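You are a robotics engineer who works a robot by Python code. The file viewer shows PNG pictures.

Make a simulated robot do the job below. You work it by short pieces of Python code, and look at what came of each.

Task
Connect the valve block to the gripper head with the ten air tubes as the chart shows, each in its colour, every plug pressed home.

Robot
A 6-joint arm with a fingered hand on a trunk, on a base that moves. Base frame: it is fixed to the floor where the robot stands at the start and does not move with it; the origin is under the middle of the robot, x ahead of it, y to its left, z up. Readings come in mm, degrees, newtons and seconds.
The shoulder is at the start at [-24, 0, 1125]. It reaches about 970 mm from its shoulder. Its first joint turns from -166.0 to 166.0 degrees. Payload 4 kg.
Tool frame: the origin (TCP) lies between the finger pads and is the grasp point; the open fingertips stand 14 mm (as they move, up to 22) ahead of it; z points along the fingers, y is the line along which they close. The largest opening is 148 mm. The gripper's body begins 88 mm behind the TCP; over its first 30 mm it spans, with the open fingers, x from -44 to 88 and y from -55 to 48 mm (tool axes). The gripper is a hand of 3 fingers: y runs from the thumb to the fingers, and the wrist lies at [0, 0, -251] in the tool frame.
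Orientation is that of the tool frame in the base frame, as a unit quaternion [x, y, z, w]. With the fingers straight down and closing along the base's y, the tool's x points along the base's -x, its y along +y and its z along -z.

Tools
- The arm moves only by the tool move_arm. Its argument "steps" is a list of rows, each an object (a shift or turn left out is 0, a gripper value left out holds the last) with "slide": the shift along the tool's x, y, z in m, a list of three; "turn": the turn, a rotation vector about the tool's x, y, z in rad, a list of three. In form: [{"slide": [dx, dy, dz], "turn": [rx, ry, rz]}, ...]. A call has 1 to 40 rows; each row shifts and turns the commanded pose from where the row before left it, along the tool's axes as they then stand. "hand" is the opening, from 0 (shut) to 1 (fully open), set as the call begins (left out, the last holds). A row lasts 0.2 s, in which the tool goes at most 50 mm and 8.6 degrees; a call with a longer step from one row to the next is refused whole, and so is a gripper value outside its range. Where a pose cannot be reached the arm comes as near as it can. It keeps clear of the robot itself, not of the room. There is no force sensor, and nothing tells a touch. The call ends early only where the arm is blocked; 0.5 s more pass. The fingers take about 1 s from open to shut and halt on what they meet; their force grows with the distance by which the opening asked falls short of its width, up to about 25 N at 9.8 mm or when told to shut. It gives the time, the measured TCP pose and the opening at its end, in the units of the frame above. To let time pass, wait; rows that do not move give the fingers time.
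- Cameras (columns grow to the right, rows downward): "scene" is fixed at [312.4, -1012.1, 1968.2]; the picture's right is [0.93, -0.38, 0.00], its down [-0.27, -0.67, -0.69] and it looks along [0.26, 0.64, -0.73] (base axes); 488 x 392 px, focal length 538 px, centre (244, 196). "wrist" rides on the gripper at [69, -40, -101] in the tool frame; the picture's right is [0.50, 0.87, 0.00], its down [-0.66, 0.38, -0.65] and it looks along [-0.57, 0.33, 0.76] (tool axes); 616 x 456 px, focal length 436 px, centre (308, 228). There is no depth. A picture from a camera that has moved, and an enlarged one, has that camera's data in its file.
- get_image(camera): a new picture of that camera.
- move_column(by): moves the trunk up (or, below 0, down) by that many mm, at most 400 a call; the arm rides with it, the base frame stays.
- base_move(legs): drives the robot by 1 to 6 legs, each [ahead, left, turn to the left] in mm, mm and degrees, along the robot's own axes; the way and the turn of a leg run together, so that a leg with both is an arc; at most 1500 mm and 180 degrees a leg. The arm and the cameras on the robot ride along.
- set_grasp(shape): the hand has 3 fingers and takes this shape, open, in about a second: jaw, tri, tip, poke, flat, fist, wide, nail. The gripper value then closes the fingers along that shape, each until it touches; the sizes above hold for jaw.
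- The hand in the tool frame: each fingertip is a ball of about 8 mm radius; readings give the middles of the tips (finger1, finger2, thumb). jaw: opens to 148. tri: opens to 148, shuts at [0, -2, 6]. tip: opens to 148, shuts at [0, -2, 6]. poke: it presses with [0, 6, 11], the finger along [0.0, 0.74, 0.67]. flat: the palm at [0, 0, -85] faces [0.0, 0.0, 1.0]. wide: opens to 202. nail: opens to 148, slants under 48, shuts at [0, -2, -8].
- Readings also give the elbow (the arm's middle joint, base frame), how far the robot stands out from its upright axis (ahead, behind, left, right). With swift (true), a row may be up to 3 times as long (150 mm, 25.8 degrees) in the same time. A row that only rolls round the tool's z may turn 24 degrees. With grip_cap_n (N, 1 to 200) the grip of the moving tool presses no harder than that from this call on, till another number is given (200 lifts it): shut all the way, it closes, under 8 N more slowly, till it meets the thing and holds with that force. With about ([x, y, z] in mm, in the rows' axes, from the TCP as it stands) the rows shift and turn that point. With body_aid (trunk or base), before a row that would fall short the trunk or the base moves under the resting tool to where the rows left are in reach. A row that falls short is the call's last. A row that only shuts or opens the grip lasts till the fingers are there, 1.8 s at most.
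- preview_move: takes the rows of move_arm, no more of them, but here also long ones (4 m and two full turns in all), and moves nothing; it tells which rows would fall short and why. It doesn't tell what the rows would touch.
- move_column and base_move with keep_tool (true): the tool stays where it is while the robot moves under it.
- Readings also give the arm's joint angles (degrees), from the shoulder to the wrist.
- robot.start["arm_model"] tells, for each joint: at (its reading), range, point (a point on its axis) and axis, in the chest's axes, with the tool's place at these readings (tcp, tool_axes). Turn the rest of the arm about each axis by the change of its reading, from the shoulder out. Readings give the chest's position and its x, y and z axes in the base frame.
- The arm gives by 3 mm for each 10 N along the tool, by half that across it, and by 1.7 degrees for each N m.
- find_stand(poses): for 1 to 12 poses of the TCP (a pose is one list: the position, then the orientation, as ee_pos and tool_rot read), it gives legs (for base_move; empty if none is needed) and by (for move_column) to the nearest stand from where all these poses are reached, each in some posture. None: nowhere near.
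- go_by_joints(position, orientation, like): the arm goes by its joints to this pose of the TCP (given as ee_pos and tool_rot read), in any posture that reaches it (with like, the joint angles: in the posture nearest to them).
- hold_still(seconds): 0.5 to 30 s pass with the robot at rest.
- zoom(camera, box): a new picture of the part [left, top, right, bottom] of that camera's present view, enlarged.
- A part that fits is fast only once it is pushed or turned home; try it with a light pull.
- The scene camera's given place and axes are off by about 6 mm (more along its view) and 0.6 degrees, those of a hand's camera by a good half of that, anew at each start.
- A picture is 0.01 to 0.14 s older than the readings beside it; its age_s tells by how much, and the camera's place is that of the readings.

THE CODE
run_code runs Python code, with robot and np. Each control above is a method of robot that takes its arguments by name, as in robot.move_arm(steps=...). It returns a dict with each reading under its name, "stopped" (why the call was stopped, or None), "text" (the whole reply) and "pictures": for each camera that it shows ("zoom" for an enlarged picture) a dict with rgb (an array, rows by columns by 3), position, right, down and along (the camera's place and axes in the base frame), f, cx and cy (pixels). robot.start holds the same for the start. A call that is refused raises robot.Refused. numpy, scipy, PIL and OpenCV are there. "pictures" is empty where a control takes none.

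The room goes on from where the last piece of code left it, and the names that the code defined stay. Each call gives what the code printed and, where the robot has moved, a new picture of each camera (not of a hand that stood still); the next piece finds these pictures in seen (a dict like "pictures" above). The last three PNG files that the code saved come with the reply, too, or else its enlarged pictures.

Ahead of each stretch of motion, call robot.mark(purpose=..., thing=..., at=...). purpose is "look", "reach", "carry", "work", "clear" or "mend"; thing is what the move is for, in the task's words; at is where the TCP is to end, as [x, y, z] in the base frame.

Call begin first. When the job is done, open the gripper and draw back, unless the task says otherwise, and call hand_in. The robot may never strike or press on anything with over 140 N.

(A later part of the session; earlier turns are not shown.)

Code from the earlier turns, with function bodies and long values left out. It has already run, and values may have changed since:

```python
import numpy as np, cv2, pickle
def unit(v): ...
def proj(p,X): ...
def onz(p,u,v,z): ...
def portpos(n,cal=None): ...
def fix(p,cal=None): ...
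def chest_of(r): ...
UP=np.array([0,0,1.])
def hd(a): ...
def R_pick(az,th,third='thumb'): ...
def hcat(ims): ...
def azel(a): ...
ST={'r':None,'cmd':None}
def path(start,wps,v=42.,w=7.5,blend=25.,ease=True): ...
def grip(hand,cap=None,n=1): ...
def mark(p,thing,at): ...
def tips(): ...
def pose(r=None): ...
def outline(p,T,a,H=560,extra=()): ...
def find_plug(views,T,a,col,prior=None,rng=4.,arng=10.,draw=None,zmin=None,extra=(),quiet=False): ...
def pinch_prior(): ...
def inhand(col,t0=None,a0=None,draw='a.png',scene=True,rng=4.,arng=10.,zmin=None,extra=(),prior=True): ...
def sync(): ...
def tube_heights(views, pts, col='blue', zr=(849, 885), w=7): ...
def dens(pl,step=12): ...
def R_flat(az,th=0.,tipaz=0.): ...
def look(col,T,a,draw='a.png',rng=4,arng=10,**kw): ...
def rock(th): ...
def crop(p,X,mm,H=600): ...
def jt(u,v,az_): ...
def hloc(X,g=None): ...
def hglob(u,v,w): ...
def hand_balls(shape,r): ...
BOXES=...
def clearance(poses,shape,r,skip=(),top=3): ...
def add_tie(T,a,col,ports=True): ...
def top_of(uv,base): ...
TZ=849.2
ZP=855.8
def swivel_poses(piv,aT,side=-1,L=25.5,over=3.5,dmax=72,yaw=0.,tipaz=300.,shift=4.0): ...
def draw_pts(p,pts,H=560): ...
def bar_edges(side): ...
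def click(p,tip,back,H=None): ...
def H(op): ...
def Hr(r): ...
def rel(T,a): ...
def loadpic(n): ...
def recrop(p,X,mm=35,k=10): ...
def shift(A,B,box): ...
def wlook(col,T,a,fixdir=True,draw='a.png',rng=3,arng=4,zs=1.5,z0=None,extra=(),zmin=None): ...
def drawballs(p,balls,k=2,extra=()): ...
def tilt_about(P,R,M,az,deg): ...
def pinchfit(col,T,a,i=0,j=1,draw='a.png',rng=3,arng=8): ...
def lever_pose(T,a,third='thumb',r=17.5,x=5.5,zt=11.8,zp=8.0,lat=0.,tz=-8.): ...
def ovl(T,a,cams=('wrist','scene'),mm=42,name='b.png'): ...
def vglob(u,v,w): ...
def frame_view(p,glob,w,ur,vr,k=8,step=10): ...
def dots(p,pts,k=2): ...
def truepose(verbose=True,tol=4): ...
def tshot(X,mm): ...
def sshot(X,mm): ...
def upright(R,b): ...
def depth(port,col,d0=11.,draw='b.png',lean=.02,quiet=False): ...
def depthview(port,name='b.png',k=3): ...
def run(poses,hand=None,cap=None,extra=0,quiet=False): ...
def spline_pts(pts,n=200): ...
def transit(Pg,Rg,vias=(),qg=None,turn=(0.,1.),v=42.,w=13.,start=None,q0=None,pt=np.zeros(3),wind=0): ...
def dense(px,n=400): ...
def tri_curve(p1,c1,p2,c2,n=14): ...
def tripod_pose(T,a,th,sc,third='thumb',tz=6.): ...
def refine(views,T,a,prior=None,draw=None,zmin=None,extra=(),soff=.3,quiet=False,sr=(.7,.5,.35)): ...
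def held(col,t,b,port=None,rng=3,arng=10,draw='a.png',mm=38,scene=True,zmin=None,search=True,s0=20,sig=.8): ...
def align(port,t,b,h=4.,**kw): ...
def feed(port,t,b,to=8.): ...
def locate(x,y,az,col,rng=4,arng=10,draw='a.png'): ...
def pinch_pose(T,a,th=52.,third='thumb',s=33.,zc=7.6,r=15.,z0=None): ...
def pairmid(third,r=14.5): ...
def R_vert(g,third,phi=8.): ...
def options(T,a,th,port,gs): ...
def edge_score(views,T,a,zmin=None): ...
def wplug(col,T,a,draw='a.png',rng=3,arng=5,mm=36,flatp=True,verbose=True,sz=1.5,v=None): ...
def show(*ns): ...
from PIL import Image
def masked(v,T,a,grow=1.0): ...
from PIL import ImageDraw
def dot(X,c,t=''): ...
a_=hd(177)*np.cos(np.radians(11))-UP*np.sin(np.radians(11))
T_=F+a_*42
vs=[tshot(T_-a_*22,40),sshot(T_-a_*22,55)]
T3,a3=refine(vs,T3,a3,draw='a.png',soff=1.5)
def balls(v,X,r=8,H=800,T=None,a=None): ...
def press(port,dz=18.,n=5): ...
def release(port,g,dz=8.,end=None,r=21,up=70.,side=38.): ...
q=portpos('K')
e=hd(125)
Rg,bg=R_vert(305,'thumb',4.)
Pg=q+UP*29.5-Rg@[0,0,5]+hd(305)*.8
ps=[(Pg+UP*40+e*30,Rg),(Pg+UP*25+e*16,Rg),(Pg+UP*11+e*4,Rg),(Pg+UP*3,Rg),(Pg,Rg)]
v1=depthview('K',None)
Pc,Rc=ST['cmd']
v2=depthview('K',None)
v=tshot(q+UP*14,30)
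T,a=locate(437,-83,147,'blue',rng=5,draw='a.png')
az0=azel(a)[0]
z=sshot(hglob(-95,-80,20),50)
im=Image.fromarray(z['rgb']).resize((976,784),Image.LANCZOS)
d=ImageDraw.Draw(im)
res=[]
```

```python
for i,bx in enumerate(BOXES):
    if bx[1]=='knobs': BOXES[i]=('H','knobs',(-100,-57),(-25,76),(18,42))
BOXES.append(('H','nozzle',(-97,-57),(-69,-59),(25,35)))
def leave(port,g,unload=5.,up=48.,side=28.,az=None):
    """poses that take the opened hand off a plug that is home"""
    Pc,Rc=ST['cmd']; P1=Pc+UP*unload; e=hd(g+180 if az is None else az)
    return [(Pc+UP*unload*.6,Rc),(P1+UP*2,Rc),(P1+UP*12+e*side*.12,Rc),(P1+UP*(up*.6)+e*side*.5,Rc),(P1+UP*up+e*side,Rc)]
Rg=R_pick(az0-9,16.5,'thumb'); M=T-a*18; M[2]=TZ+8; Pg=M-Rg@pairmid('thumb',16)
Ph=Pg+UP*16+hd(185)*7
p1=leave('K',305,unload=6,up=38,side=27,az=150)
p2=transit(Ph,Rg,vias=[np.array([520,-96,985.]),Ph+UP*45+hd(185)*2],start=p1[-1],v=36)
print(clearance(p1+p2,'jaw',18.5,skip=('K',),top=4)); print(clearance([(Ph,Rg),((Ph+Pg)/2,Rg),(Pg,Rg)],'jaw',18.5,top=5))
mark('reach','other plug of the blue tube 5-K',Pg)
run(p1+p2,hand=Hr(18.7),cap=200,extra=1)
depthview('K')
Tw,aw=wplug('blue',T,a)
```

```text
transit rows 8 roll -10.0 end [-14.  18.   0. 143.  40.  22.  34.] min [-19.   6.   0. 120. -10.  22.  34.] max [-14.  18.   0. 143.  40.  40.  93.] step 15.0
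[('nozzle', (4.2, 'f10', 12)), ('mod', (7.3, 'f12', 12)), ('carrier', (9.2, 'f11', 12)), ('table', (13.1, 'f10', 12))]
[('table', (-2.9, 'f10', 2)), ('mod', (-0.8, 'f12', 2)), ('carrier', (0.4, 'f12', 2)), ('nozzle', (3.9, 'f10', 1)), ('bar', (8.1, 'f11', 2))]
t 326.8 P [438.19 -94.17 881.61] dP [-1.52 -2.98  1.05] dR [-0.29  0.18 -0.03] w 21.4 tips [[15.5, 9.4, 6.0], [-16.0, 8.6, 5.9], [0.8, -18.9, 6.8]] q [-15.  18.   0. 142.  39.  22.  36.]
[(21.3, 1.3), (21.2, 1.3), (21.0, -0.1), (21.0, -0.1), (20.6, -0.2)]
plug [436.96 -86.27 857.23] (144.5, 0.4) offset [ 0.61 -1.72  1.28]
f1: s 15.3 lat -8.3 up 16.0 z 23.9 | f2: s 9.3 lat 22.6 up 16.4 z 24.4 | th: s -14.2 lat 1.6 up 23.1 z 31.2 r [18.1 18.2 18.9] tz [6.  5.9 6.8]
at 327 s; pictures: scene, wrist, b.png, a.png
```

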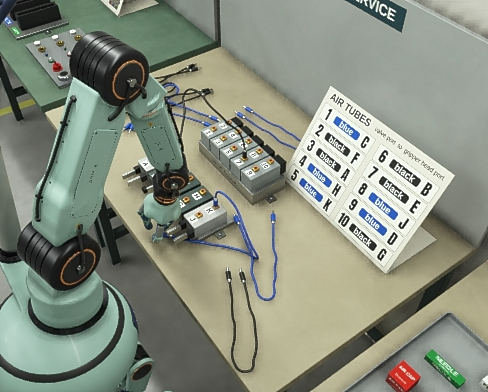

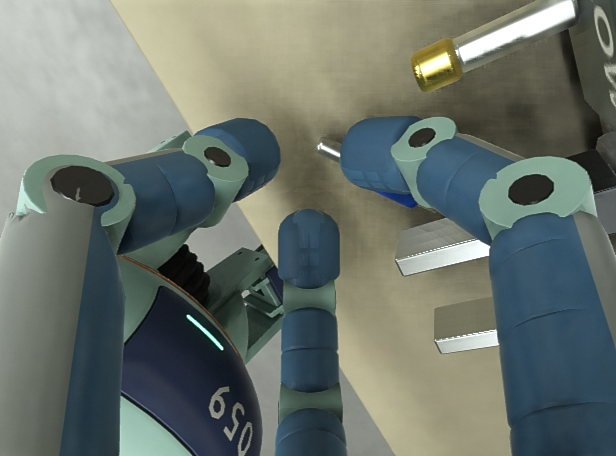

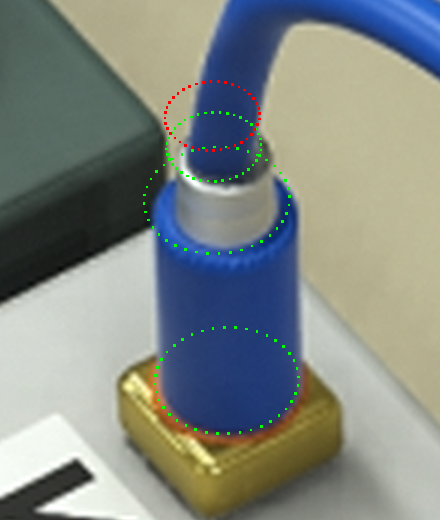

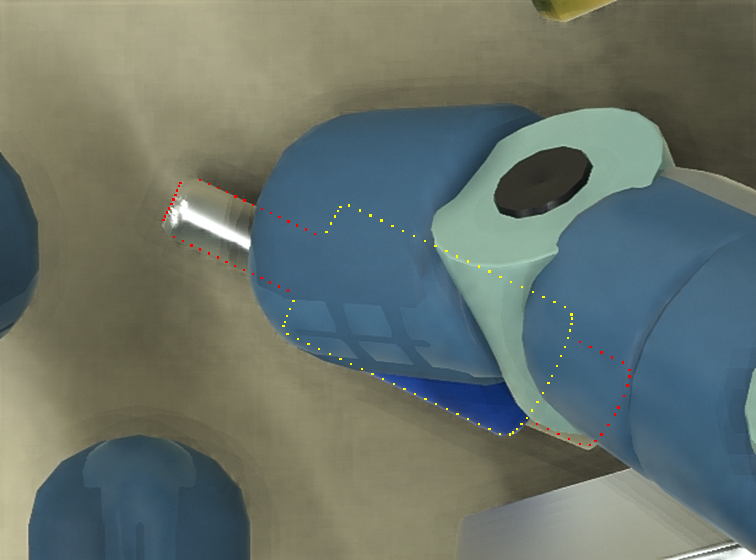

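```python
ST['cmd']=pose(); P0,R0=ST['cmd']
Tq=np.array([436.85,-86.8,ZP+.6]); aq=hd(144.2)
Rg=R_pick(az0-9,16.5,'thumb'); M=Tq-aq*18+hd(234)*.5; M[2]=TZ+8.6; Pg=M-Rg@pairmid('thumb',16)
print(Pg-P0)
mark('reach','other plug of the blue tube 5-K',Pg)
run([(P0+(Pg-P0)*[.7,.7,.15],Rg),(Pg+UP*7,Rg),(Pg+UP*2,Rg),(Pg,Rg)],quiet=True); rel(Tq,aq)
grip(H(10),cap=6,n=2); rel(Tq,aq)
v=sshot(Tq-aq*20,50); balls(v,tips(),T=T,a=a).save('b.png')
truepose(); v=tshot(Tq-aq*18,36); outline(v,Tq,aq,H=700).save('a.png')
```

```text
[  8.61   0.8  -16.45]
f1: s 20.6 lat -18.4 up 1.8 z 9.0 | f2: s 14.9 lat 12.5 up 3.0 z 10.2 | th: s -7.6 lat -8.3 up 9.1 z 16.3 r [17.4 17.7 18.9] tz [6.4 5.3 6.8]
t 328.9 P [450.11 -91.95 865.37] dP [3.31 1.41 0.22] dR [ 0.18 -0.08 -0.09] w 12.5 tips [[10.4, 4.0, 5.0], [-13.3, 5.2, 4.6], [0.9, -9.8, 4.1]] q [-14.  21.   0. 141.  43.  21.  30.]
f1: s 17.8 lat -13.5 up 3.1 z 10.3 | f2: s 15.2 lat 10.1 up 3.0 z 10.2 | th: s 3.5 lat -6.2 up 7.8 z 15.0 r [11.1 14.3  9.8] tz [5.  4.6 4.1]
no ports seen
at 329 s; pictures: scene, wrist, b.png, a.png
```

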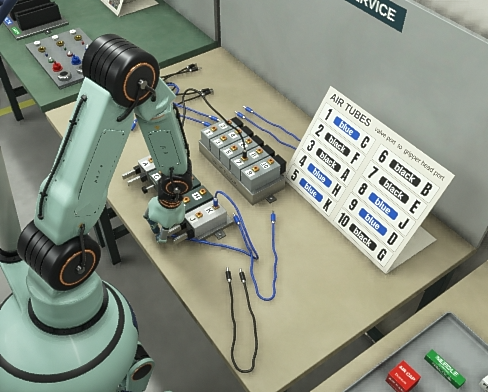

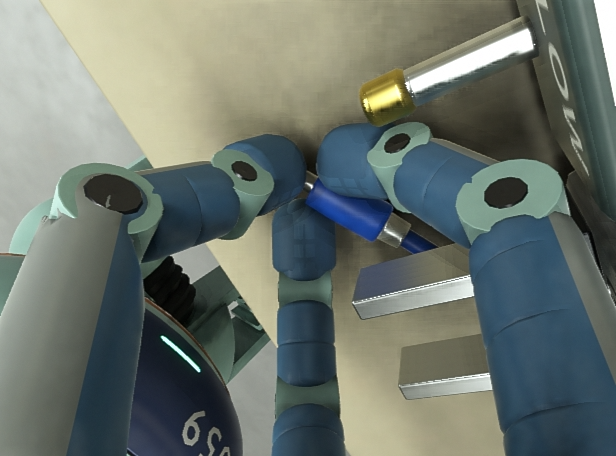

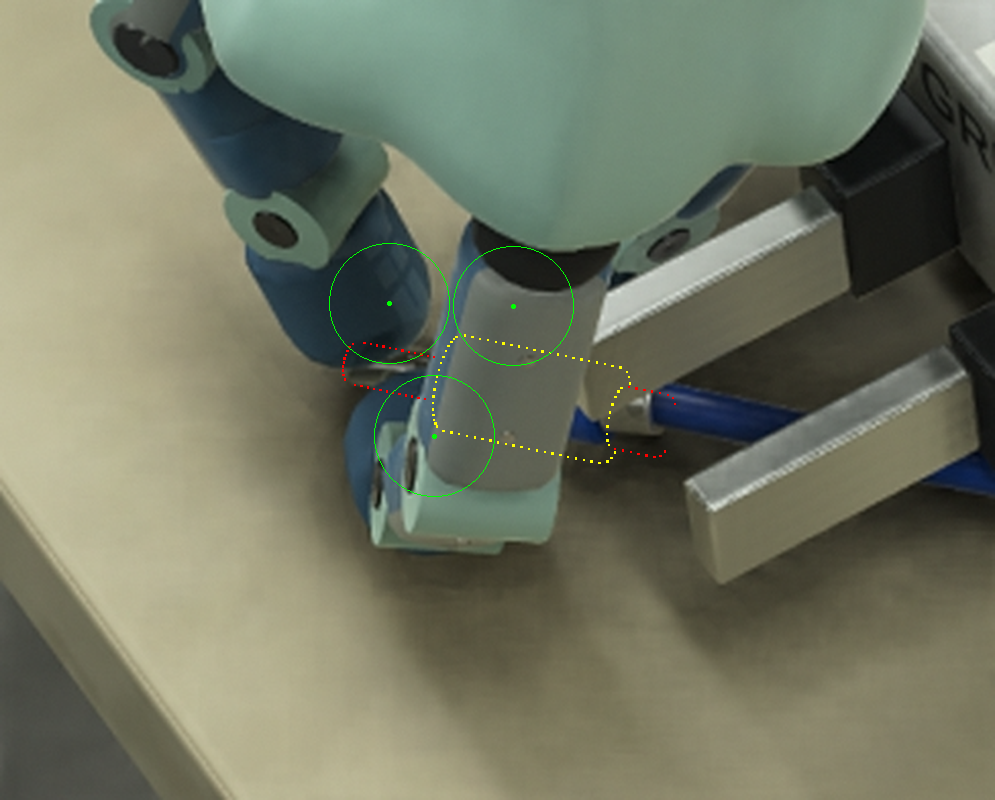

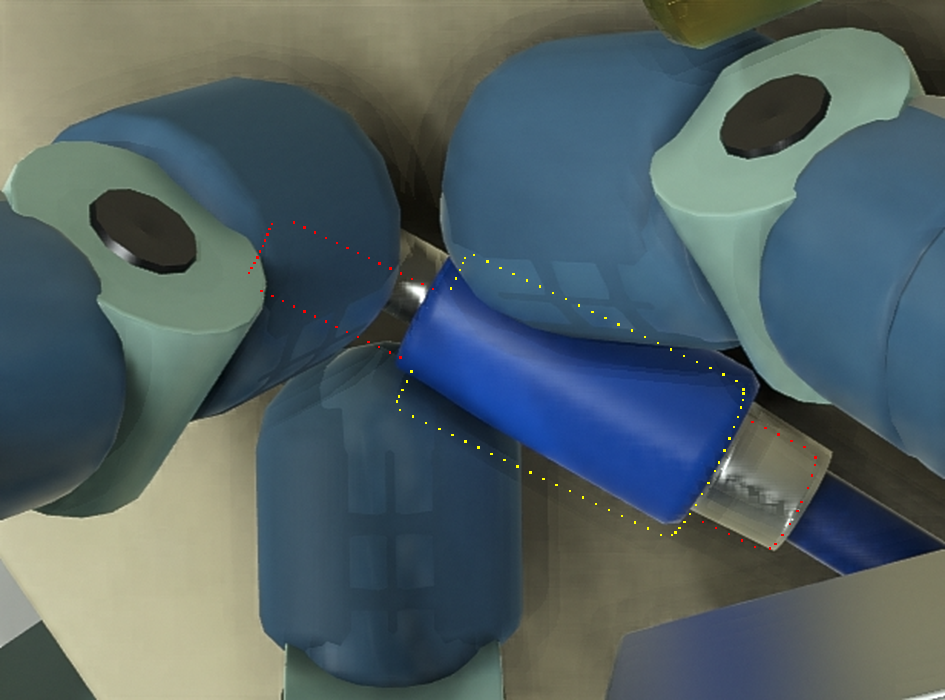

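```python
P,R=pose(); ST['cmd']=(P,R)
f=np.array(ST['r']['fingertips']); pm=(f[0]+f[1])/2; M0=P+R@pm; print(hloc(M0))
t1,b1=R.T@(Tq+[1,1,-2.5]-P),R.T@unit(hd(140)-UP*.2)
zz=hloc(M0)[2]-.5
Mg=hglob(-243,-188,zz-3); Rg=R_pick(173,27)
ps=transit(Mg-Rg@pm,Rg,vias=[hglob(-143,-100,zz),hglob(-178,-140,zz)],pt=pm,v=27,w=6,turn=(.15,1))
print(clearance(ps,'jaw',12.5,top=4))
mark('carry','other plug of the blue tube 5-K',ps[-1][0])
run(ps,extra=0)
P,R=truepose()
T_,a_=P+R@t1,unit(hd(170)-UP*.15)
vs=[tshot(T_-a_*22,45),sshot(T_-a_*22,70)]
T3,a3=find_plug(vs,T_,a_,'blue',rng=7,arng=20,quiet=True)
T3,a3=refine(vs,T3,a3,draw='a.png',soff=1.5); rel(T3,a3); print(hloc(T3-a3*42))
```

```text
[-120.23  -89.     10.25]
roll -36.0 fails 42.8 [-14.  20.   0. 141.  20.  20.  -1.] [  2.  22.   0. 147.  46.  26.  30.]
roll 324.0 fails 166.0 [-14.  20.   0. 141.  14.  20. -28.] [  2.  26.   0. 147.  47.  34. 172.]
Traceback (most recent call last):
  File "code193", line 6, in <module>
    ps=transit(Mg-Rg@pm,Rg,vias=[hglob(-143,-100,zz),hglob(-178,-140,zz)],pt=pm,v=27,w=6,turn=(.15,1))
RuntimeError: no way
at 329 s; pictures: none, as the robot has not moved
```

```python
Mg=hglob(-241,-186,zz-3); Rg=R_pick(172,38)
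ps=transit(Mg-Rg@pm,Rg,vias=[hglob(-143,-100,zz),hglob(-178,-140,zz)],pt=pm,v=27,w=6,turn=(.12,.95))
print(clearance(ps,'jaw',12.5,top=4))
mark('carry','other plug of the blue tube 5-K',ps[-1][0])
run(ps,extra=0)
P,R=truepose()
a_=unit(hd(170)-UP*.15); T_=P+R@pm+a_*17
vs=[tshot(T_-a_*22,45),sshot(T_-a_*22,70)]
T3,a3=find_plug(vs,T_,a_,'blue',rng=7,arng=20,quiet=True)
T3,a3=refine(vs,T3,a3,draw='a.png',soff=1.5); rel(T3,a3); print(hloc(T3-a3*42))
```

```text
transit rows 12 roll -34.0 end [  4.  29.   0. 143.  18.  38.  -1.] min [-14.  21.   0. 141.  18.  20.  -1.] max [  4.  29.   0. 144.  45.  38.  30.] step 5.0
[('bar', (-11.0, 'f11', 3)), ('table', (-3.2, 'f10', 5)), ('carrier', (-2.5, 'f12', 1)), ('mod', (3.8, 'f12', 0))]
t 331.7 P [ 355.93 -215.84  862.58] dP [-0.38  0.51  0.01] dR [0.3  0.19 0.07] w 10.4 tips [[9.8, 6.0, 5.8], [-10.7, 5.4, 6.6], [-0.1, -13.3, 6.6]] q [  4.  29.   0. 143.  18.  38.  -1.]
no ports seen
refined [ 345.17 -231.45  869.18] (-117.9, 18.0) n 35 inl 21 med 0.051 off [-0.45 -0.03] sd [0.68 0.87 1.19]
f1: s 31.7 lat -0.1 up -5.3 z 5.2 | f2: s 13.1 lat 6.0 up -11.7 z 4.8 | th: s 14.2 lat -11.4 up 0.9 z 16.4 r [11.5 12.  13.3] tz [5.8 6.6 6.6]
[-228.97 -166.57    7.  ]
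at 332 s; pictures: scene, wrist, a.png
```

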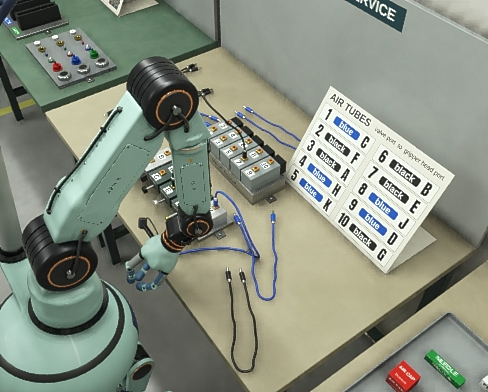

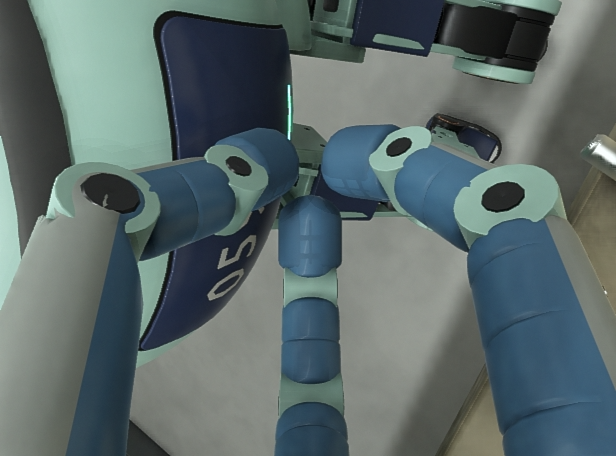

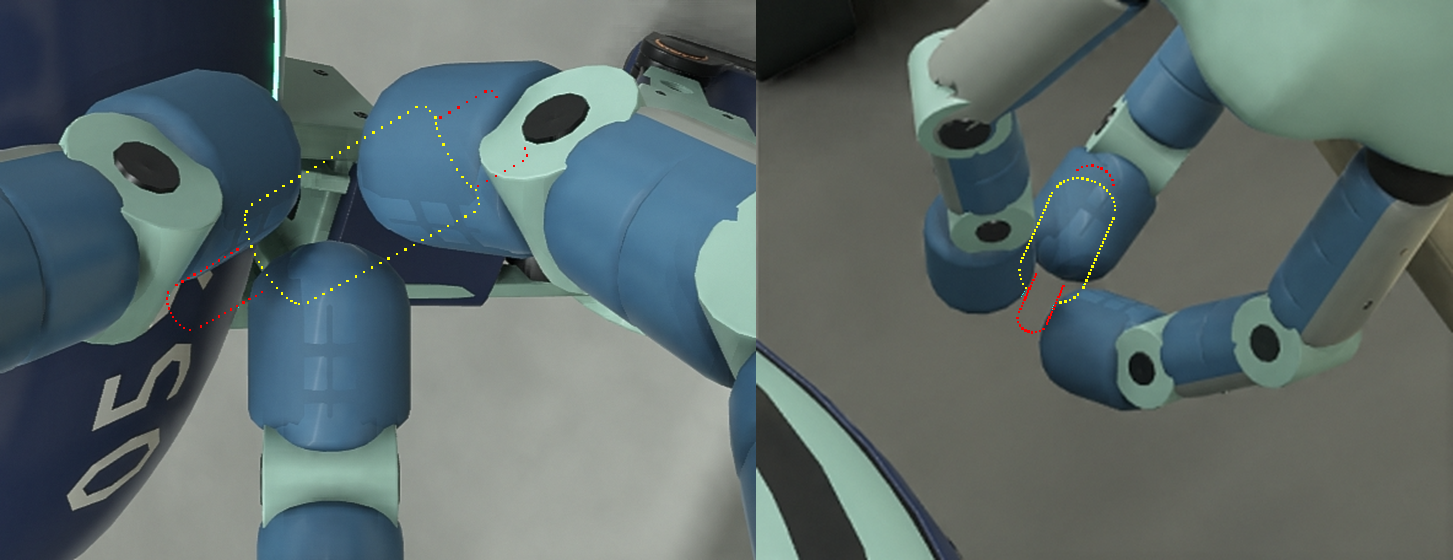

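```python
def safe(ps,r,skip=(),tol=-1.5,table=-3.5,shape='jaw'):
    c=clearance(ps,shape,r,skip=skip,top=6); print(c[:4])
    bad=[x for x in c if x[1][0]<(table if x[0]=='table' else tol)]
    if bad: raise RuntimeError('too close %s'%bad)
    return ps
z=sshot(hglob(-130,-170,5),110); Image.fromarray(z['rgb']).resize((1220,980),Image.LANCZOS).save('a.png')
w=robot.get_image(camera='wrist')['pictures']['wrist']; Image.fromarray(w['rgb']).resize((1232,912),Image.LANCZOS).save('b.png')
w=fix(w); print(hloc(onz(w,585,143,ZP)), hloc(onz(w,612,160,ZP)))
```

```text
[-183.17 -147.53    6.6 ] [-177.11 -149.17    6.6 ]
at 332 s; pictures: a.png, b.png
```

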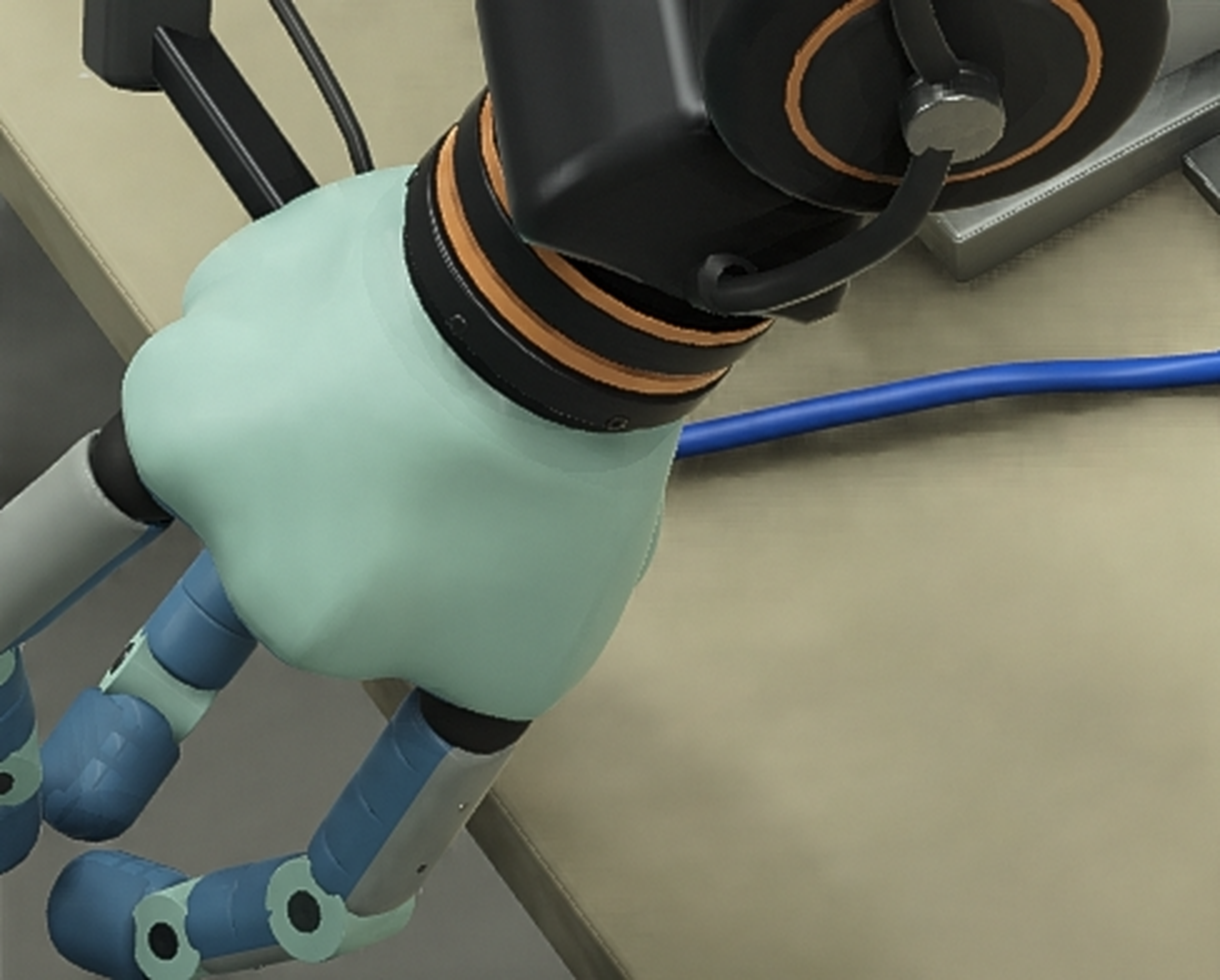

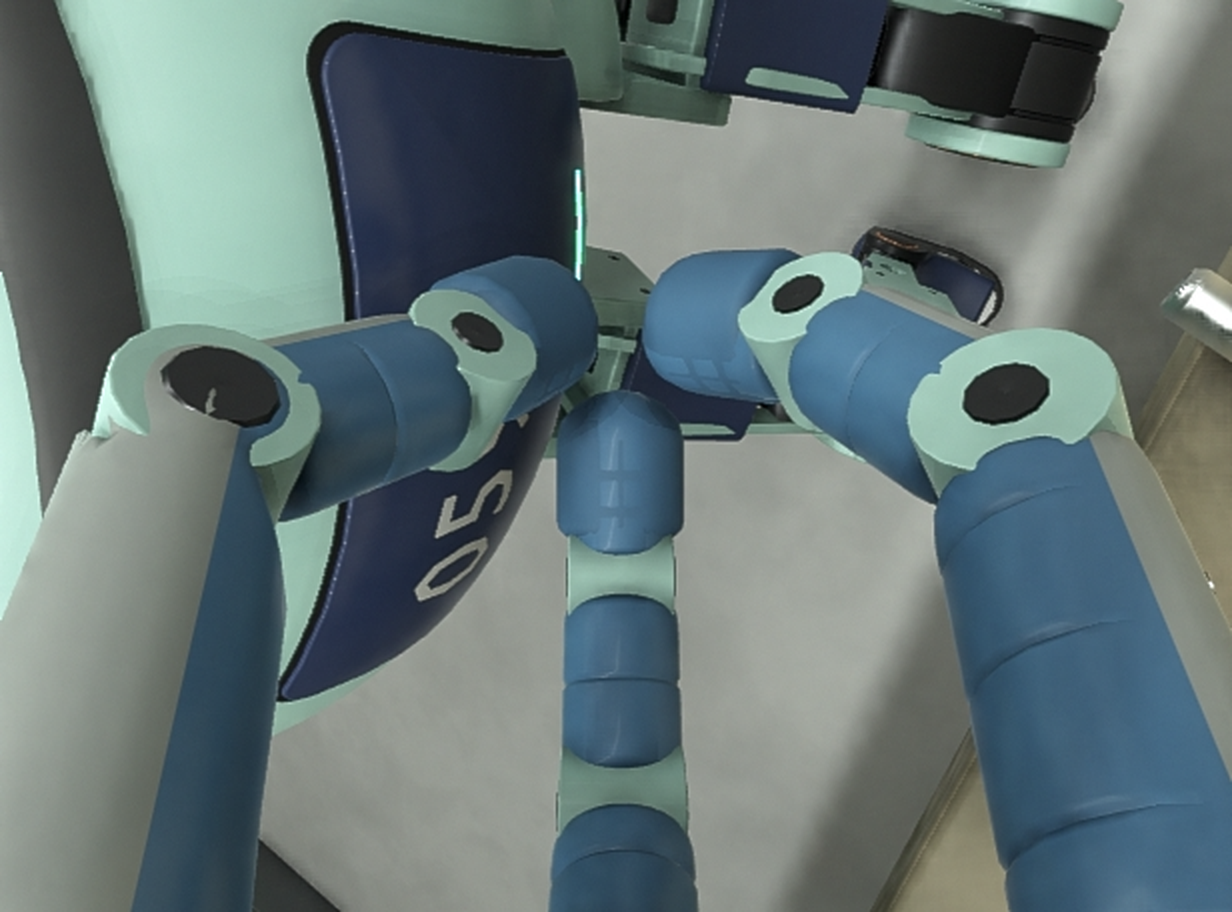

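```python
T=hglob(-182.5,-147.7,6.6); a=hd(177); az0=177
res=[]
for s in (26,30,34,43.5):
  for th in (30,36,42,48,55):
      for dy in (-25,-18,-10,0,10):
            r_=17.5 if s>40 else 18.5
            R_=R_pick(az0+dy,th,'thumb'); M=T-a*s; M[2]=TZ+8; P_=M-R_@pairmid('thumb',r_)
            c=[x for x in clearance([(P_,R_),(P_+UP*15,R_)],'jaw',r_,top=5) if x[0]!='table'][:2]
            res.append((c[0][1][0],s,th,dy,c))
for s in (26,30,34,43.5):
  for dy in (-18,-10,0):
    for r_ in sorted([x for x in res if x[1]==s and x[3]==dy],key=lambda x:-x[0])[:2]: print(r_)
```

```text
(-11.3, 26, 30, -18, [('bar', (-11.3, 'f11', 0)), ('carrier', (15.7, 'f12', 0))])
(-11.8, 26, 55, -18, [('bar', (-11.8, 'f11', 1)), ('carrier', (1.0, 'f12', 0))])
(-4.9, 26, 30, -10, [('bar', (-4.9, 'f11', 0)), ('carrier', (17.3, 'f12', 0))])
(-6.4, 26, 36, -10, [('bar', (-6.4, 'f11', 0)), ('carrier', (12.2, 'f12', 0))])
(-0.6, 26, 36, 0, [('bar', (-0.6, 'f12', 0)), ('carrier', (16.1, 'f12', 0))])
(-1.2, 26, 30, 0, [('bar', (-1.2, 'f12', 0)), ('carrier', (22.4, 'f12', 0))])
(-11.5, 30, 55, -18, [('bar', (-11.5, 'f11', 1)), ('carrier', (-1.7, 'f12', 0))])
(-11.8, 30, 30, -18, [('bar', (-11.8, 'f11', 0)), ('carrier', (11.8, 'f12', 0))])
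(-6.6, 30, 30, -10, [('bar', (-6.6, 'f11', 0)), ('carrier', (13.7, 'f12', 0))])
(-7.6, 30, 36, -10, [('bar', (-7.6, 'f11', 0)), ('carrier', (8.5, 'f12', 0))])
(-0.1, 30, 30, 0, [('bar', (-0.1, 'f12', 0)), ('carrier', (18.6, 'f12', 0))])
(-0.8, 30, 36, 0, [('bar', (-0.8, 'f11', 0)), ('carrier', (12.9, 'f12', 0))])
(-11.1, 34, 55, -18, [('bar', (-11.1, 'f11', 1)), ('carrier', (-4.6, 'f12', 0))])
(-11.3, 34, 48, -18, [('bar', (-11.3, 'f11', 1)), ('carrier', (-3.0, 'f12', 0))])
(-8.1, 34, 30, -10, [('bar', (-8.1, 'f11', 0)), ('carrier', (10.1, 'f12', 0))])
(-9.2, 34, 36, -10, [('bar', (-9.2, 'f11', 0)), ('carrier', (4.8, 'f12', 0))])
(-1.6, 34, 30, 0, [('bar', (-1.6, 'f11', 0)), ('carrier', (14.8, 'f12', 0))])
(-2.9, 34, 36, 0, [('bar', (-2.9, 'f11', 0)), ('carrier', (9.2, 'f12', 0))])
(-9.1, 43.5, 48, -18, [('bar', (-9.1, 'f10', 1)), ('carrier', (-7.6, 'f12', 1))])
(-9.3, 43.5, 55, -18, [('carrier', (-9.3, 'f12', 0)), ('bar', (-8.7, 'f10', 1))])
(-11.2, 43.5, 30, -10, [('bar', (-11.2, 'f11', 0)), ('carrier', (1.7, 'f12', 0))])
(-11.7, 43.5, 36, -10, [('bar', (-11.7, 'f11', 0)), ('carrier', (-3.5, 'f12', 0))])
(-7.5, 43.5, 30, 0, [('bar', (-7.5, 'f11', 1)), ('carrier', (6.0, 'f12', 0))])
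(-8.5, 43.5, 36, 0, [('bar', (-8.5, 'f11', 1)), ('carrier', (-0.0, 'f12', 0))])
at 332 s; pictures: none, as the robot has not moved
```

```python
ST['cmd']=pose(); P0,R0=ST['cmd']
best=[]
for th in (26,30,34):
  for dy in (0,2,4,6):
    R_=R_pick(177+dy,th,'thumb'); M=T-a*28; M[2]=TZ+8; P_=M-R_@pairmid('thumb',18.5)
    best.append(([x for x in clearance([(P_,R_)],'jaw',18.5,top=3) if x[0]!='table'][0],th,dy))
print(sorted(best,key=lambda x:-x[0][1][0])[:5])
Rg=R_pick(180,32,'thumb'); M=T-a*28; M[2]=TZ+8; Pg=M-Rg@pairmid('thumb',18.5); Ph=Pg+UP*15+hd(193.65)*12
ps=safe(transit(Ph,Rg,vias=[P0+(Ph-P0)*[.25,.55,1.0]],v=24),18.5)
mark('mend','other plug of the blue tube 5-K',Pg)
run(ps,hand=Hr(18.7),cap=200,extra=1)
Tw,aw=wplug('blue',T,a,rng=4,arng=8); print(hloc(Tw))
```

```text
[(('bar', (-0.3, 'f12', 0)), 34, 0), (('bar', (-0.5, 'f12', 0)), 26, 0), (('bar', (-0.6, 'f12', 0)), 30, 0), (('bar', (-1.8, 'f12', 0)), 26, 2), (('bar', (-2.0, 'f12', 0)), 34, 2)]
transit rows 6 roll -6.0 end [ -5.  25.   0. 135.  13.  44.   7.] min [ -5.  25.   0. 135.  13.  38.  -1.] max [  4.  29.   0. 143.  18.  44.   7.] step 3.0
[('bar', (7.3, 'f12', 5)), ('table', (12.1, 'f20', 4)), ('carrier', (35.4, 'f12', 5)), ('mod', (46.7, 'palm', 5))]
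t 333.5 P [ 415.28 -170.31  880.68] dP [-0.56  0.84 -0.92] dR [-0.37 -0.08  0.11] w 21.8 tips [[16.4, 8.9, 6.3], [-14.8, 8.7, 6.2], [0.2, -19.3, 6.1]] q [ -6.  25.   0. 134.  13.  44.   8.]
[(63.9, 2.2), (63.9, 2.2), (63.8, 2.2), (63.8, 2.2), (63.8, 2.2)]
plug [ 403.47 -166.8   857.4 ] (177.9, -1.3) offset [-1.09  0.46  2.17]
f1: s 15.8 lat -13.4 up 12.8 z 21.3 | f2: s 16.9 lat 17.8 up 13.1 z 21.7 | th: s -7.0 lat 3.6 up 28.5 z 36.5 r [18.7 17.2 19.3] tz [6.3 6.2 6.1]
[-183.56 -147.38    8.2 ]
at 333 s; pictures: scene, wrist, a.png
```

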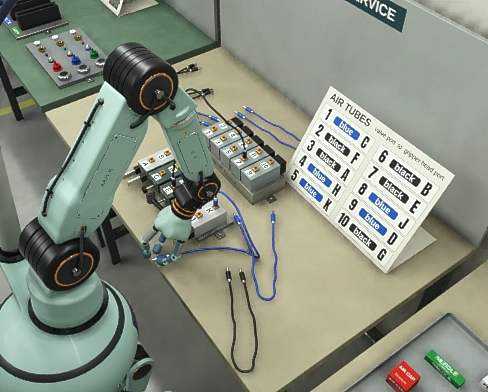

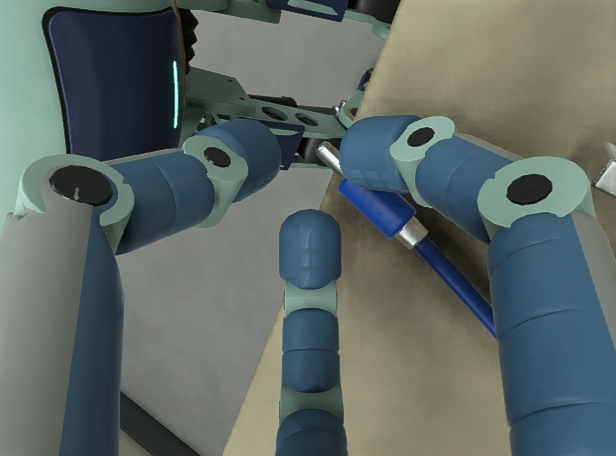

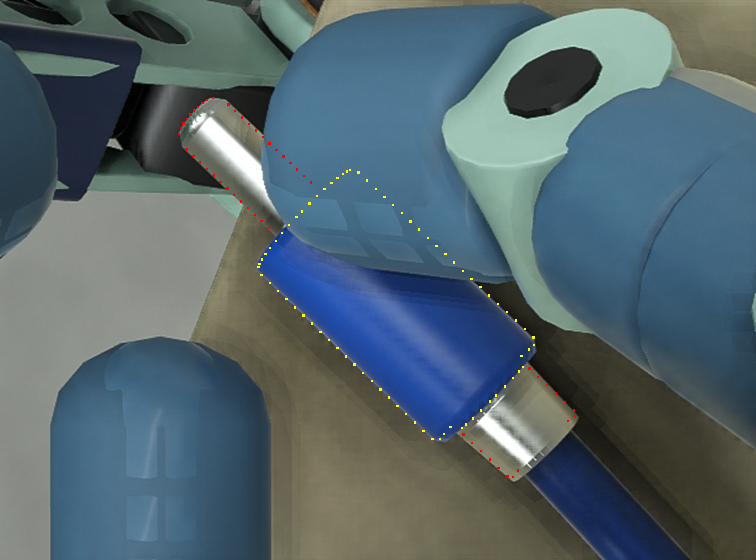

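```python
ST['cmd']=pose(); P0,R0=ST['cmd']
Tq=hglob(-183.3,-148.3,6.6); aq=hd(177.7)
Rg=R_pick(177,33,'thumb'); M=Tq-aq*28.5; M[2]=TZ+8.3; Pg=M-Rg@pairmid('thumb',16.5)
ps=safe([(P0+(Pg-P0)*[.55,.55,.25],Rg),(P0+(Pg-P0)*[.92,.92,.6],Rg),(Pg+UP*1.5,Rg),(Pg,Rg)],18.5,tol=-2.5)
mark('reach','other plug of the blue tube 5-K',Pg)
run(ps,quiet=True); rel(Tq,aq)
grip(H(10),cap=6,n=2); rel(Tq,aq)
Tw,aw=wplug('blue',Tq,aq,flatp=False); print(hloc(Tw))
```

```text
[('table', (-3.1, 'f10', 3)), ('bar', (-0.1, 'f11', 3)), ('carrier', (16.9, 'f12', 3)), ('mod', (26.9, 'palm', 3))]
f1: s 27.9 lat -13.9 up 2.1 z 8.7 | f2: s 28.5 lat 17.5 up 4.5 z 11.1 | th: s 5.4 lat 1.3 up 17.3 z 23.9 r [17.4 17.4 19.3] tz [6.7 4.1 6.1]
t 335.8 P [ 427.56 -169.25  866.36] dP [-0.84 -0.69 -0.08] dR [0.08 0.11 0.09] w 12.2 tips [[12.2, 5.6, 4.9], [-11.9, 3.8, 5.6], [0.5, -9.6, 4.5]] q [ -4.  29.   0. 132.  15.  44.   6.]
f1: s 25.8 lat -11.5 up 3.4 z 10.0 | f2: s 23.7 lat 12.6 up 3.8 z 10.4 | th: s 13.2 lat 0.1 up 12.0 z 18.6 r [13.4 12.5  9.6] tz [4.9 5.6 4.5]
[(43.9, 2.4), (43.7, 2.4), (43.7, 2.4), (43.7, 2.4), (43.5, 2.6)]
plug [ 401.81 -165.4   855.74] (175.9, -5.7) offset [-2.3   1.43  2.4 ]
f1: s 27.9 lat -10.2 up 0.7 z 10.0 | f2: s 26.6 lat 13.9 up 1.2 z 10.4 | th: s 16.6 lat 1.7 up 10.5 z 18.6 r [13.4 12.5  9.6] tz [4.9 5.6 4.5]
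[-184.85 -145.64    6.54]
at 336 s; pictures: scene, wrist, a.png
```

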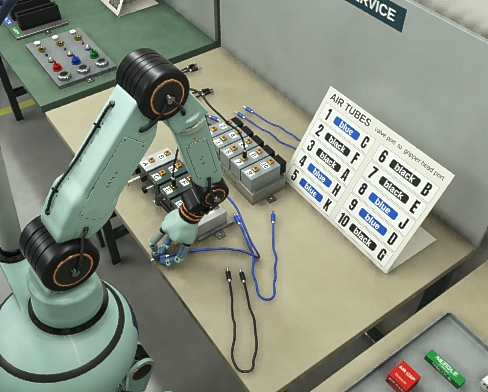

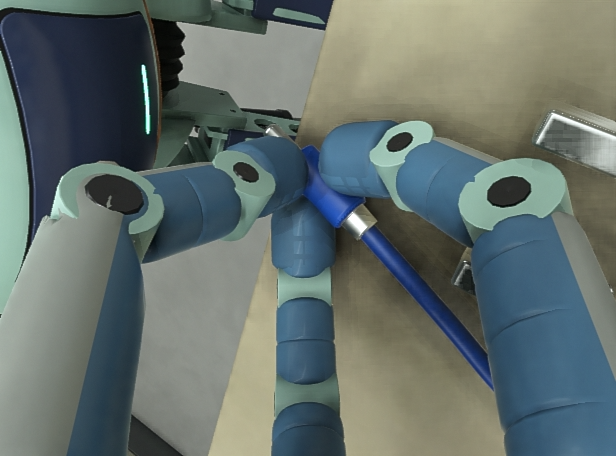

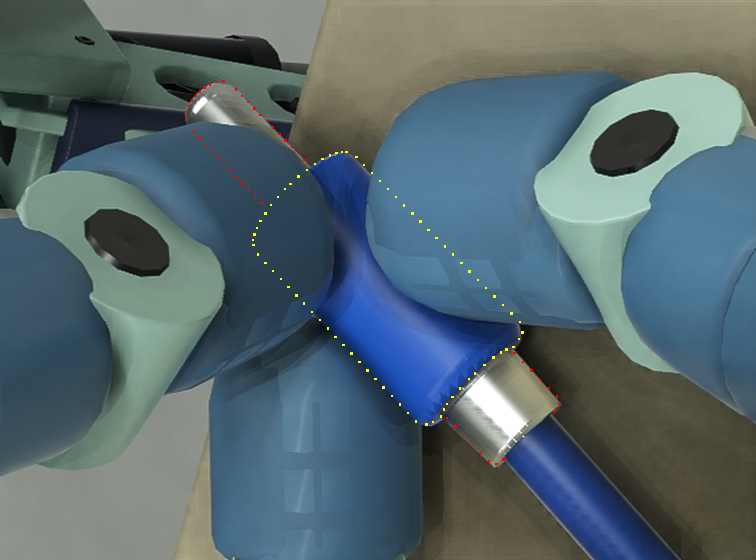

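```python
P,R=pose(); ST['cmd']=(P,R)
f=np.array(ST['r']['fingertips']); pm=(f[0]+f[1])/2; M0=P+R@pm; u0,v0,z0=hloc(M0); print(u0,v0,z0)
Mg=hglob(-236,v0-6,2.5); Rg=R_pick(184,46)
ps=transit(Mg-Rg@pm,Rg,vias=[hglob(u0-30,v0-1,z0-.5),hglob(-212,v0-3.5,z0-2.5)],pt=pm,v=20,w=6,turn=(.1,.8))
safe(ps,12.5,tol=-2)
mark('carry','other plug of the blue tube 5-K',ps[-1][0])
run(ps)
Tw,aw=wplug('blue',pose()[0]+pose()[1]@pm+hd(181)*26-UP*6,unit(hd(181)-UP*.2),flatp=False,sz=4,rng=4,arng=12); print(hloc(Tw-aw*42))
```

```text
-159.66750445897267 -155.6070470059683 10.194800241938424
transit rows 6 roll -5.0 end [ -4.  35.   0. 135.  13.  48.   1.] min [ -4.  29.   0. 132.  13.  44.   1.] max [ -4.  35.   0. 135.  15.  50.   6.] step 2.0
[('table', (-2.2, 'f10', 1)), ('bar', (-0.8, 'f12', 0)), ('carrier', (24.6, 'f12', 0)), ('mod', (29.9, 'palm', 0))]
t 337.5 P [ 358.17 -192.53  857.83] dP [ 1.78  0.58 -0.9 ] dR [ 0.03  0.   -0.08] w 10.3 tips [[9.4, 5.6, 4.8], [-10.2, 5.6, 5.0], [-0.1, -11.7, 5.6]] q [ -5.  35.   0. 135.  13.  48.   2.]
[(3.7, -0.4), (2.1, 1.5), (1.8, -1.5), (1.8, -3.0), (1.1, 3.0)]
plug [ 335.07 -188.26  843.42] (176.0, -13.7) offset [ 3.13  2.47 -0.36]
f1: s 23.5 lat -6.7 up 1.5 z 1.3 | f2: s 26.0 lat 12.7 up 0.8 z 1.1 | th: s 15.5 lat 4.4 up 15.7 z 13.2 r [10.9 11.6 11.7] tz [4.8 5.  5.6]
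[-216.22 -164.49    4.17]
at 337 s; pictures: scene, wrist, a.png
```

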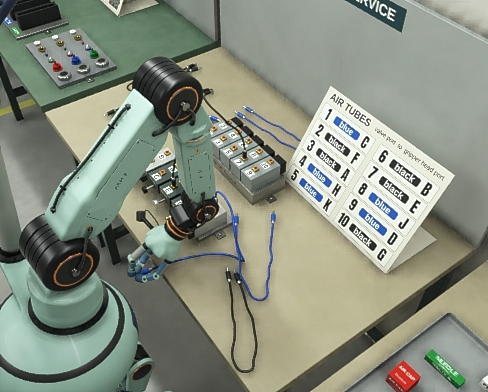

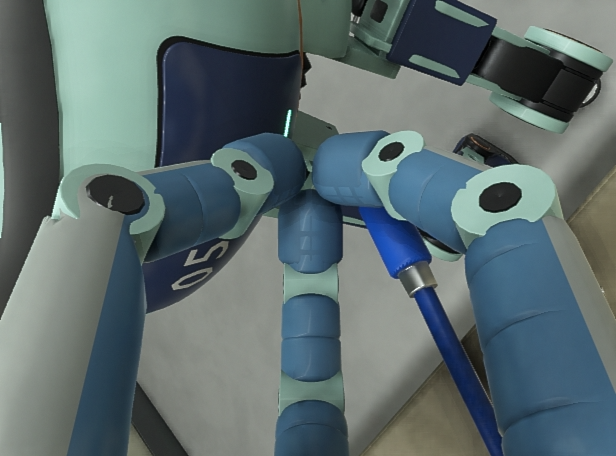

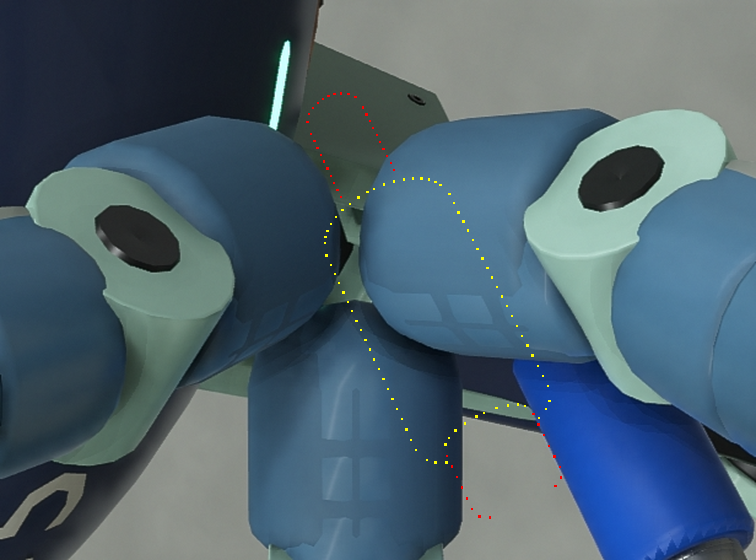

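```python
P,R=truepose(); w=ST['cam']
cands=[]
for z_ in (-2,-6,-10,-14):
    F=onz(w,418,277,TZ+z_); cands.append(F); print(hloc(F))
F=cands[1]; a_=unit(hd(178)-UP*.35); T_=F+a_*42
vs=[tshot(T_-a_*25,45),sshot(T_-a_*25,70)]
T3,a3=find_plug(vs,T_,a_,'blue',rng=7,arng=14,quiet=True)
T3,a3=refine(vs,T3,a3,draw='a.png',soff=1.5); rel(T3,a3); print(hloc(T3-a3*42))
```

```text
no ports seen
[-197.02 -164.32   -2.  ]
[-197.75 -166.53   -6.  ]
[-198.48 -168.74  -10.  ]
[-199.21 -170.95  -14.  ]
refined [ 354.9  -183.89  836.43] (176.2, -15.9) n 178 inl 117 med 0.065 off [-0.45  0.58] sd [0.07 0.31 0.48]
f1: s 6.7 lat -1.0 up 12.7 z 1.3 | f2: s 9.1 lat 18.5 up 11.9 z 1.1 | th: s -0.8 lat 10.1 up 27.2 z 13.2 r [10.9 11.6 11.7] tz [4.8 5.  5.6]
[-196.26 -164.63   -1.23]
at 337 s; pictures: a.png
```

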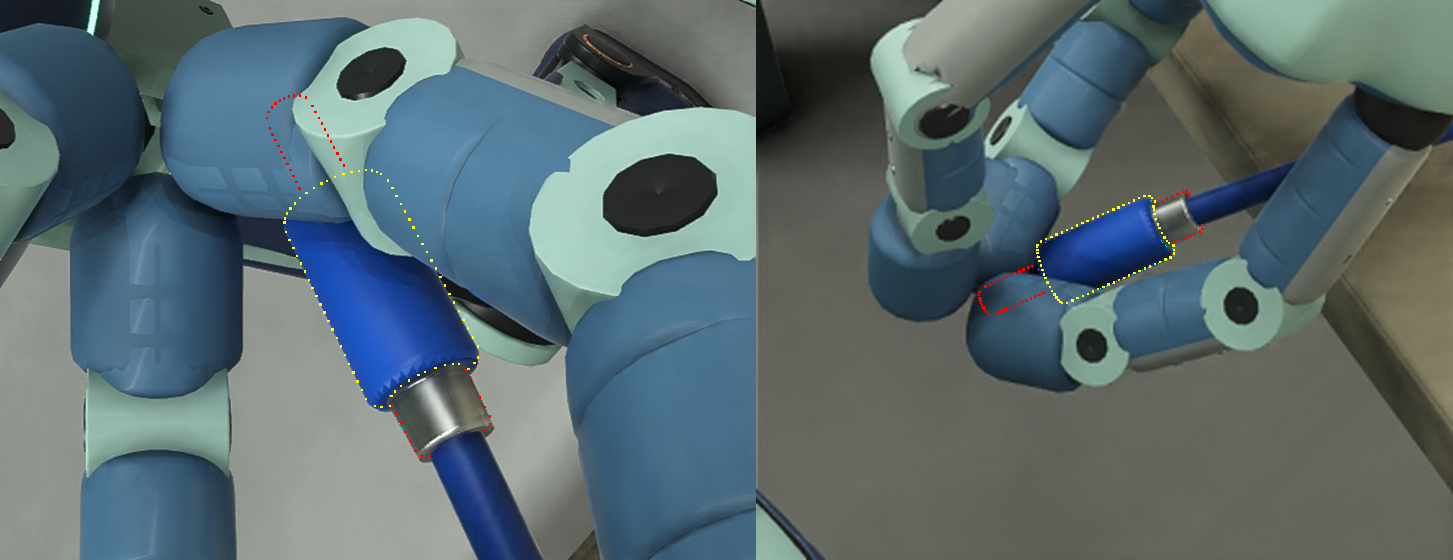

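```python
n3=unit(UP-a3*a3[2]); l3=hd(azel(a3)[0]+90)
def tips_r(r): return np.array([[r*.866,r*.5,6],[-r*.866,r*.5,6],[0,-r,6]])
for sc in (22,25,28):
 for az in (183,193):
  for th in (24,30,36):
    R_=R_pick(az,th); P_=T3-a3*sc-R_@[0,0,6]+n3*1.
    d=P_+tips_r(18.5)@R_.T-T3; d2=P_+tips_r(13.3)@R_.T-T3
    print(sc,az,th,clearance([(P_,R_)],'jaw',18.5,top=1)[0][1][:2],'s',(-d@a3).round(),'up',(d@n3).round(),'lat',(d@l3).round(),'| closed s',(-d2@a3).round(),'up',(d2@n3).round(1))
```

```text
22 183 24 (0.6, 'f11') s [27. 31.  8.] up [-4. -5. 13.] lat [-17.  15.   2.] | closed s [26. 28. 12.] up [-2.9 -3.6  9.5]
22 183 30 (-2.4, 'f11') s [27. 30.  9.] up [-5. -6. 14.] lat [-17.  15.   2.] | closed s [25. 28. 13.] up [-3.4 -4.1 10.5]
22 183 36 (-5.7, 'f11') s [26. 29. 11.] up [-6. -7. 16.] lat [-17.  15.   2.] | closed s [25. 27. 14.] up [-3.9 -4.6 11.5]
22 193 24 (3.6, 'f11') s [24. 33.  9.] up [-4. -6. 13.] lat [-18.  13.   5.] | closed s [24. 30. 12.] up [-2.3 -4.1  9.4]
22 193 30 (0.3, 'f11') s [24. 33. 10.] up [-4. -7. 14.] lat [-18.  13.   5.] | closed s [23. 30. 13.] up [-2.8 -4.6 10.4]
22 193 36 (-2.8, 'f11') s [23. 32. 11.] up [-5. -7. 15.] lat [-18.  13.   4.] | closed s [23. 29. 14.] up [-3.3 -5.1 11.3]
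25 183 24 (-1.1, 'f11') s [30. 34. 11.] up [-4. -5. 13.] lat [-17.  15.   2.] | closed s [29. 31. 15.] up [-2.9 -3.6  9.5]
25 183 30 (-3.5, 'f11') s [30. 33. 12.] up [-5. -6. 14.] lat [-17.  15.   2.] | closed s [28. 31. 16.] up [-3.4 -4.1 10.5]
25 183 36 (-5.5, 'f11') s [29. 32. 14.] up [-6. -7. 16.] lat [-17.  15.   2.] | closed s [28. 30. 17.] up [-3.9 -4.6 11.5]
25 193 24 (2.4, 'f11') s [27. 36. 12.] up [-4. -6. 13.] lat [-18.  13.   5.] | closed s [27. 33. 15.] up [-2.3 -4.1  9.4]
25 193 30 (-0.7, 'f11') s [27. 36. 13.] up [-4. -7. 14.] lat [-18.  13.   5.] | closed s [26. 33. 16.] up [-2.8 -4.6 10.4]
25 193 36 (-4.1, 'f11') s [26. 35. 14.] up [-5. -7. 15.] lat [-18.  13.   4.] | closed s [26. 32. 17.] up [-3.3 -5.1 11.3]
28 183 24 (-2.2, 'f11') s [33. 37. 14.] up [-4. -5. 13.] lat [-17.  15.   2.] | closed s [32. 34. 18.] up [-2.9 -3.6  9.5]
28 183 30 (-4.8, 'f11') s [33. 36. 15.] up [-5. -6. 14.] lat [-17.  15.   2.] | closed s [31. 34. 19.] up [-3.4 -4.1 10.5]
28 183 36 (-7.4, 'f11') s [32. 35. 17.] up [-6. -7. 16.] lat [-17.  15.   2.] | closed s [31. 33. 20.] up [-3.9 -4.6 11.5]
28 193 24 (0.7, 'f11') s [30. 39. 15.] up [-4. -6. 13.] lat [-18.  13.   5.] | closed s [30. 36. 18.] up [-2.3 -4.1  9.4]
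28 193 30 (-1.7, 'f11') s [30. 39. 16.] up [-4. -7. 14.] lat [-18.  13.   5.] | closed s [29. 36. 19.] up [-2.8 -4.6 10.4]
28 193 36 (-4.3, 'f11') s [29. 38. 17.] up [-5. -7. 15.] lat [-18.  13.   4.] | closed s [29. 35. 20.] up [-3.3 -5.1 11.3]
at 337 s; pictures: none, as the robot has not moved
```

```python
ST['cmd']=pose(); P0,R0=ST['cmd']
R_=R_pick(190,30); P_=T3-a3*27-R_@[0,0,6]+n3*1.-l3*.5
ps=path(ST['cmd'],[(P_+n3*13+a3*5,R_pick(189,36)),(P_,R_)],v=9,w=6)
safe(ps,18.5,table=-3.5)
mark('reach','other plug of the blue tube 5-K: take it in three fingers',P_)
run(ps,hand=Hr(18.7),cap=200)
P,R=truepose()
vs=[tshot(T3-a3*24,40),sshot(T3-a3*24,55)]
T4,a4=find_plug(vs,T3,a3,'blue',rng=5,arng=10,quiet=True)
T4,a4=refine(vs,T4,a4,draw='a.png',soff=1.5); rel(T4,a4)
```

```text
[('table', (-2.4, 'f11', 5)), ('bar', (22.2, 'palm', 0)), ('carrier', (40.5, 'palm', 0)), ('mod', (47.5, 'palm', 0))]
t 339.2 P [ 380.96 -184.07  850.15] dP [-2.56  0.49  0.14] dR [ 0.64  0.01 -0.1 ] w 21.3 tips [[15.1, 7.1, 4.9], [-15.8, 9.0, 6.7], [0.1, -17.4, 5.7]] q [ -9.  28.   0. 141.  10.  33.   3.]
no ports seen
refined [ 355.17 -181.07  836.48] (173.7, -16.0) n 268 inl 216 med 0.052 off [0.39 0.17] sd [0.03 0.12 0.2 ]
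f1: s 26.0 lat -15.5 up -1.1 z -6.7 | f2: s 34.2 lat 14.0 up -6.5 z -9.5 | th: s 13.2 lat 5.1 up 14.3 z 4.7 r [16.7 18.2 17.4] tz [4.9 6.7 5.7]
at 339 s; pictures: scene, wrist, a.png
```

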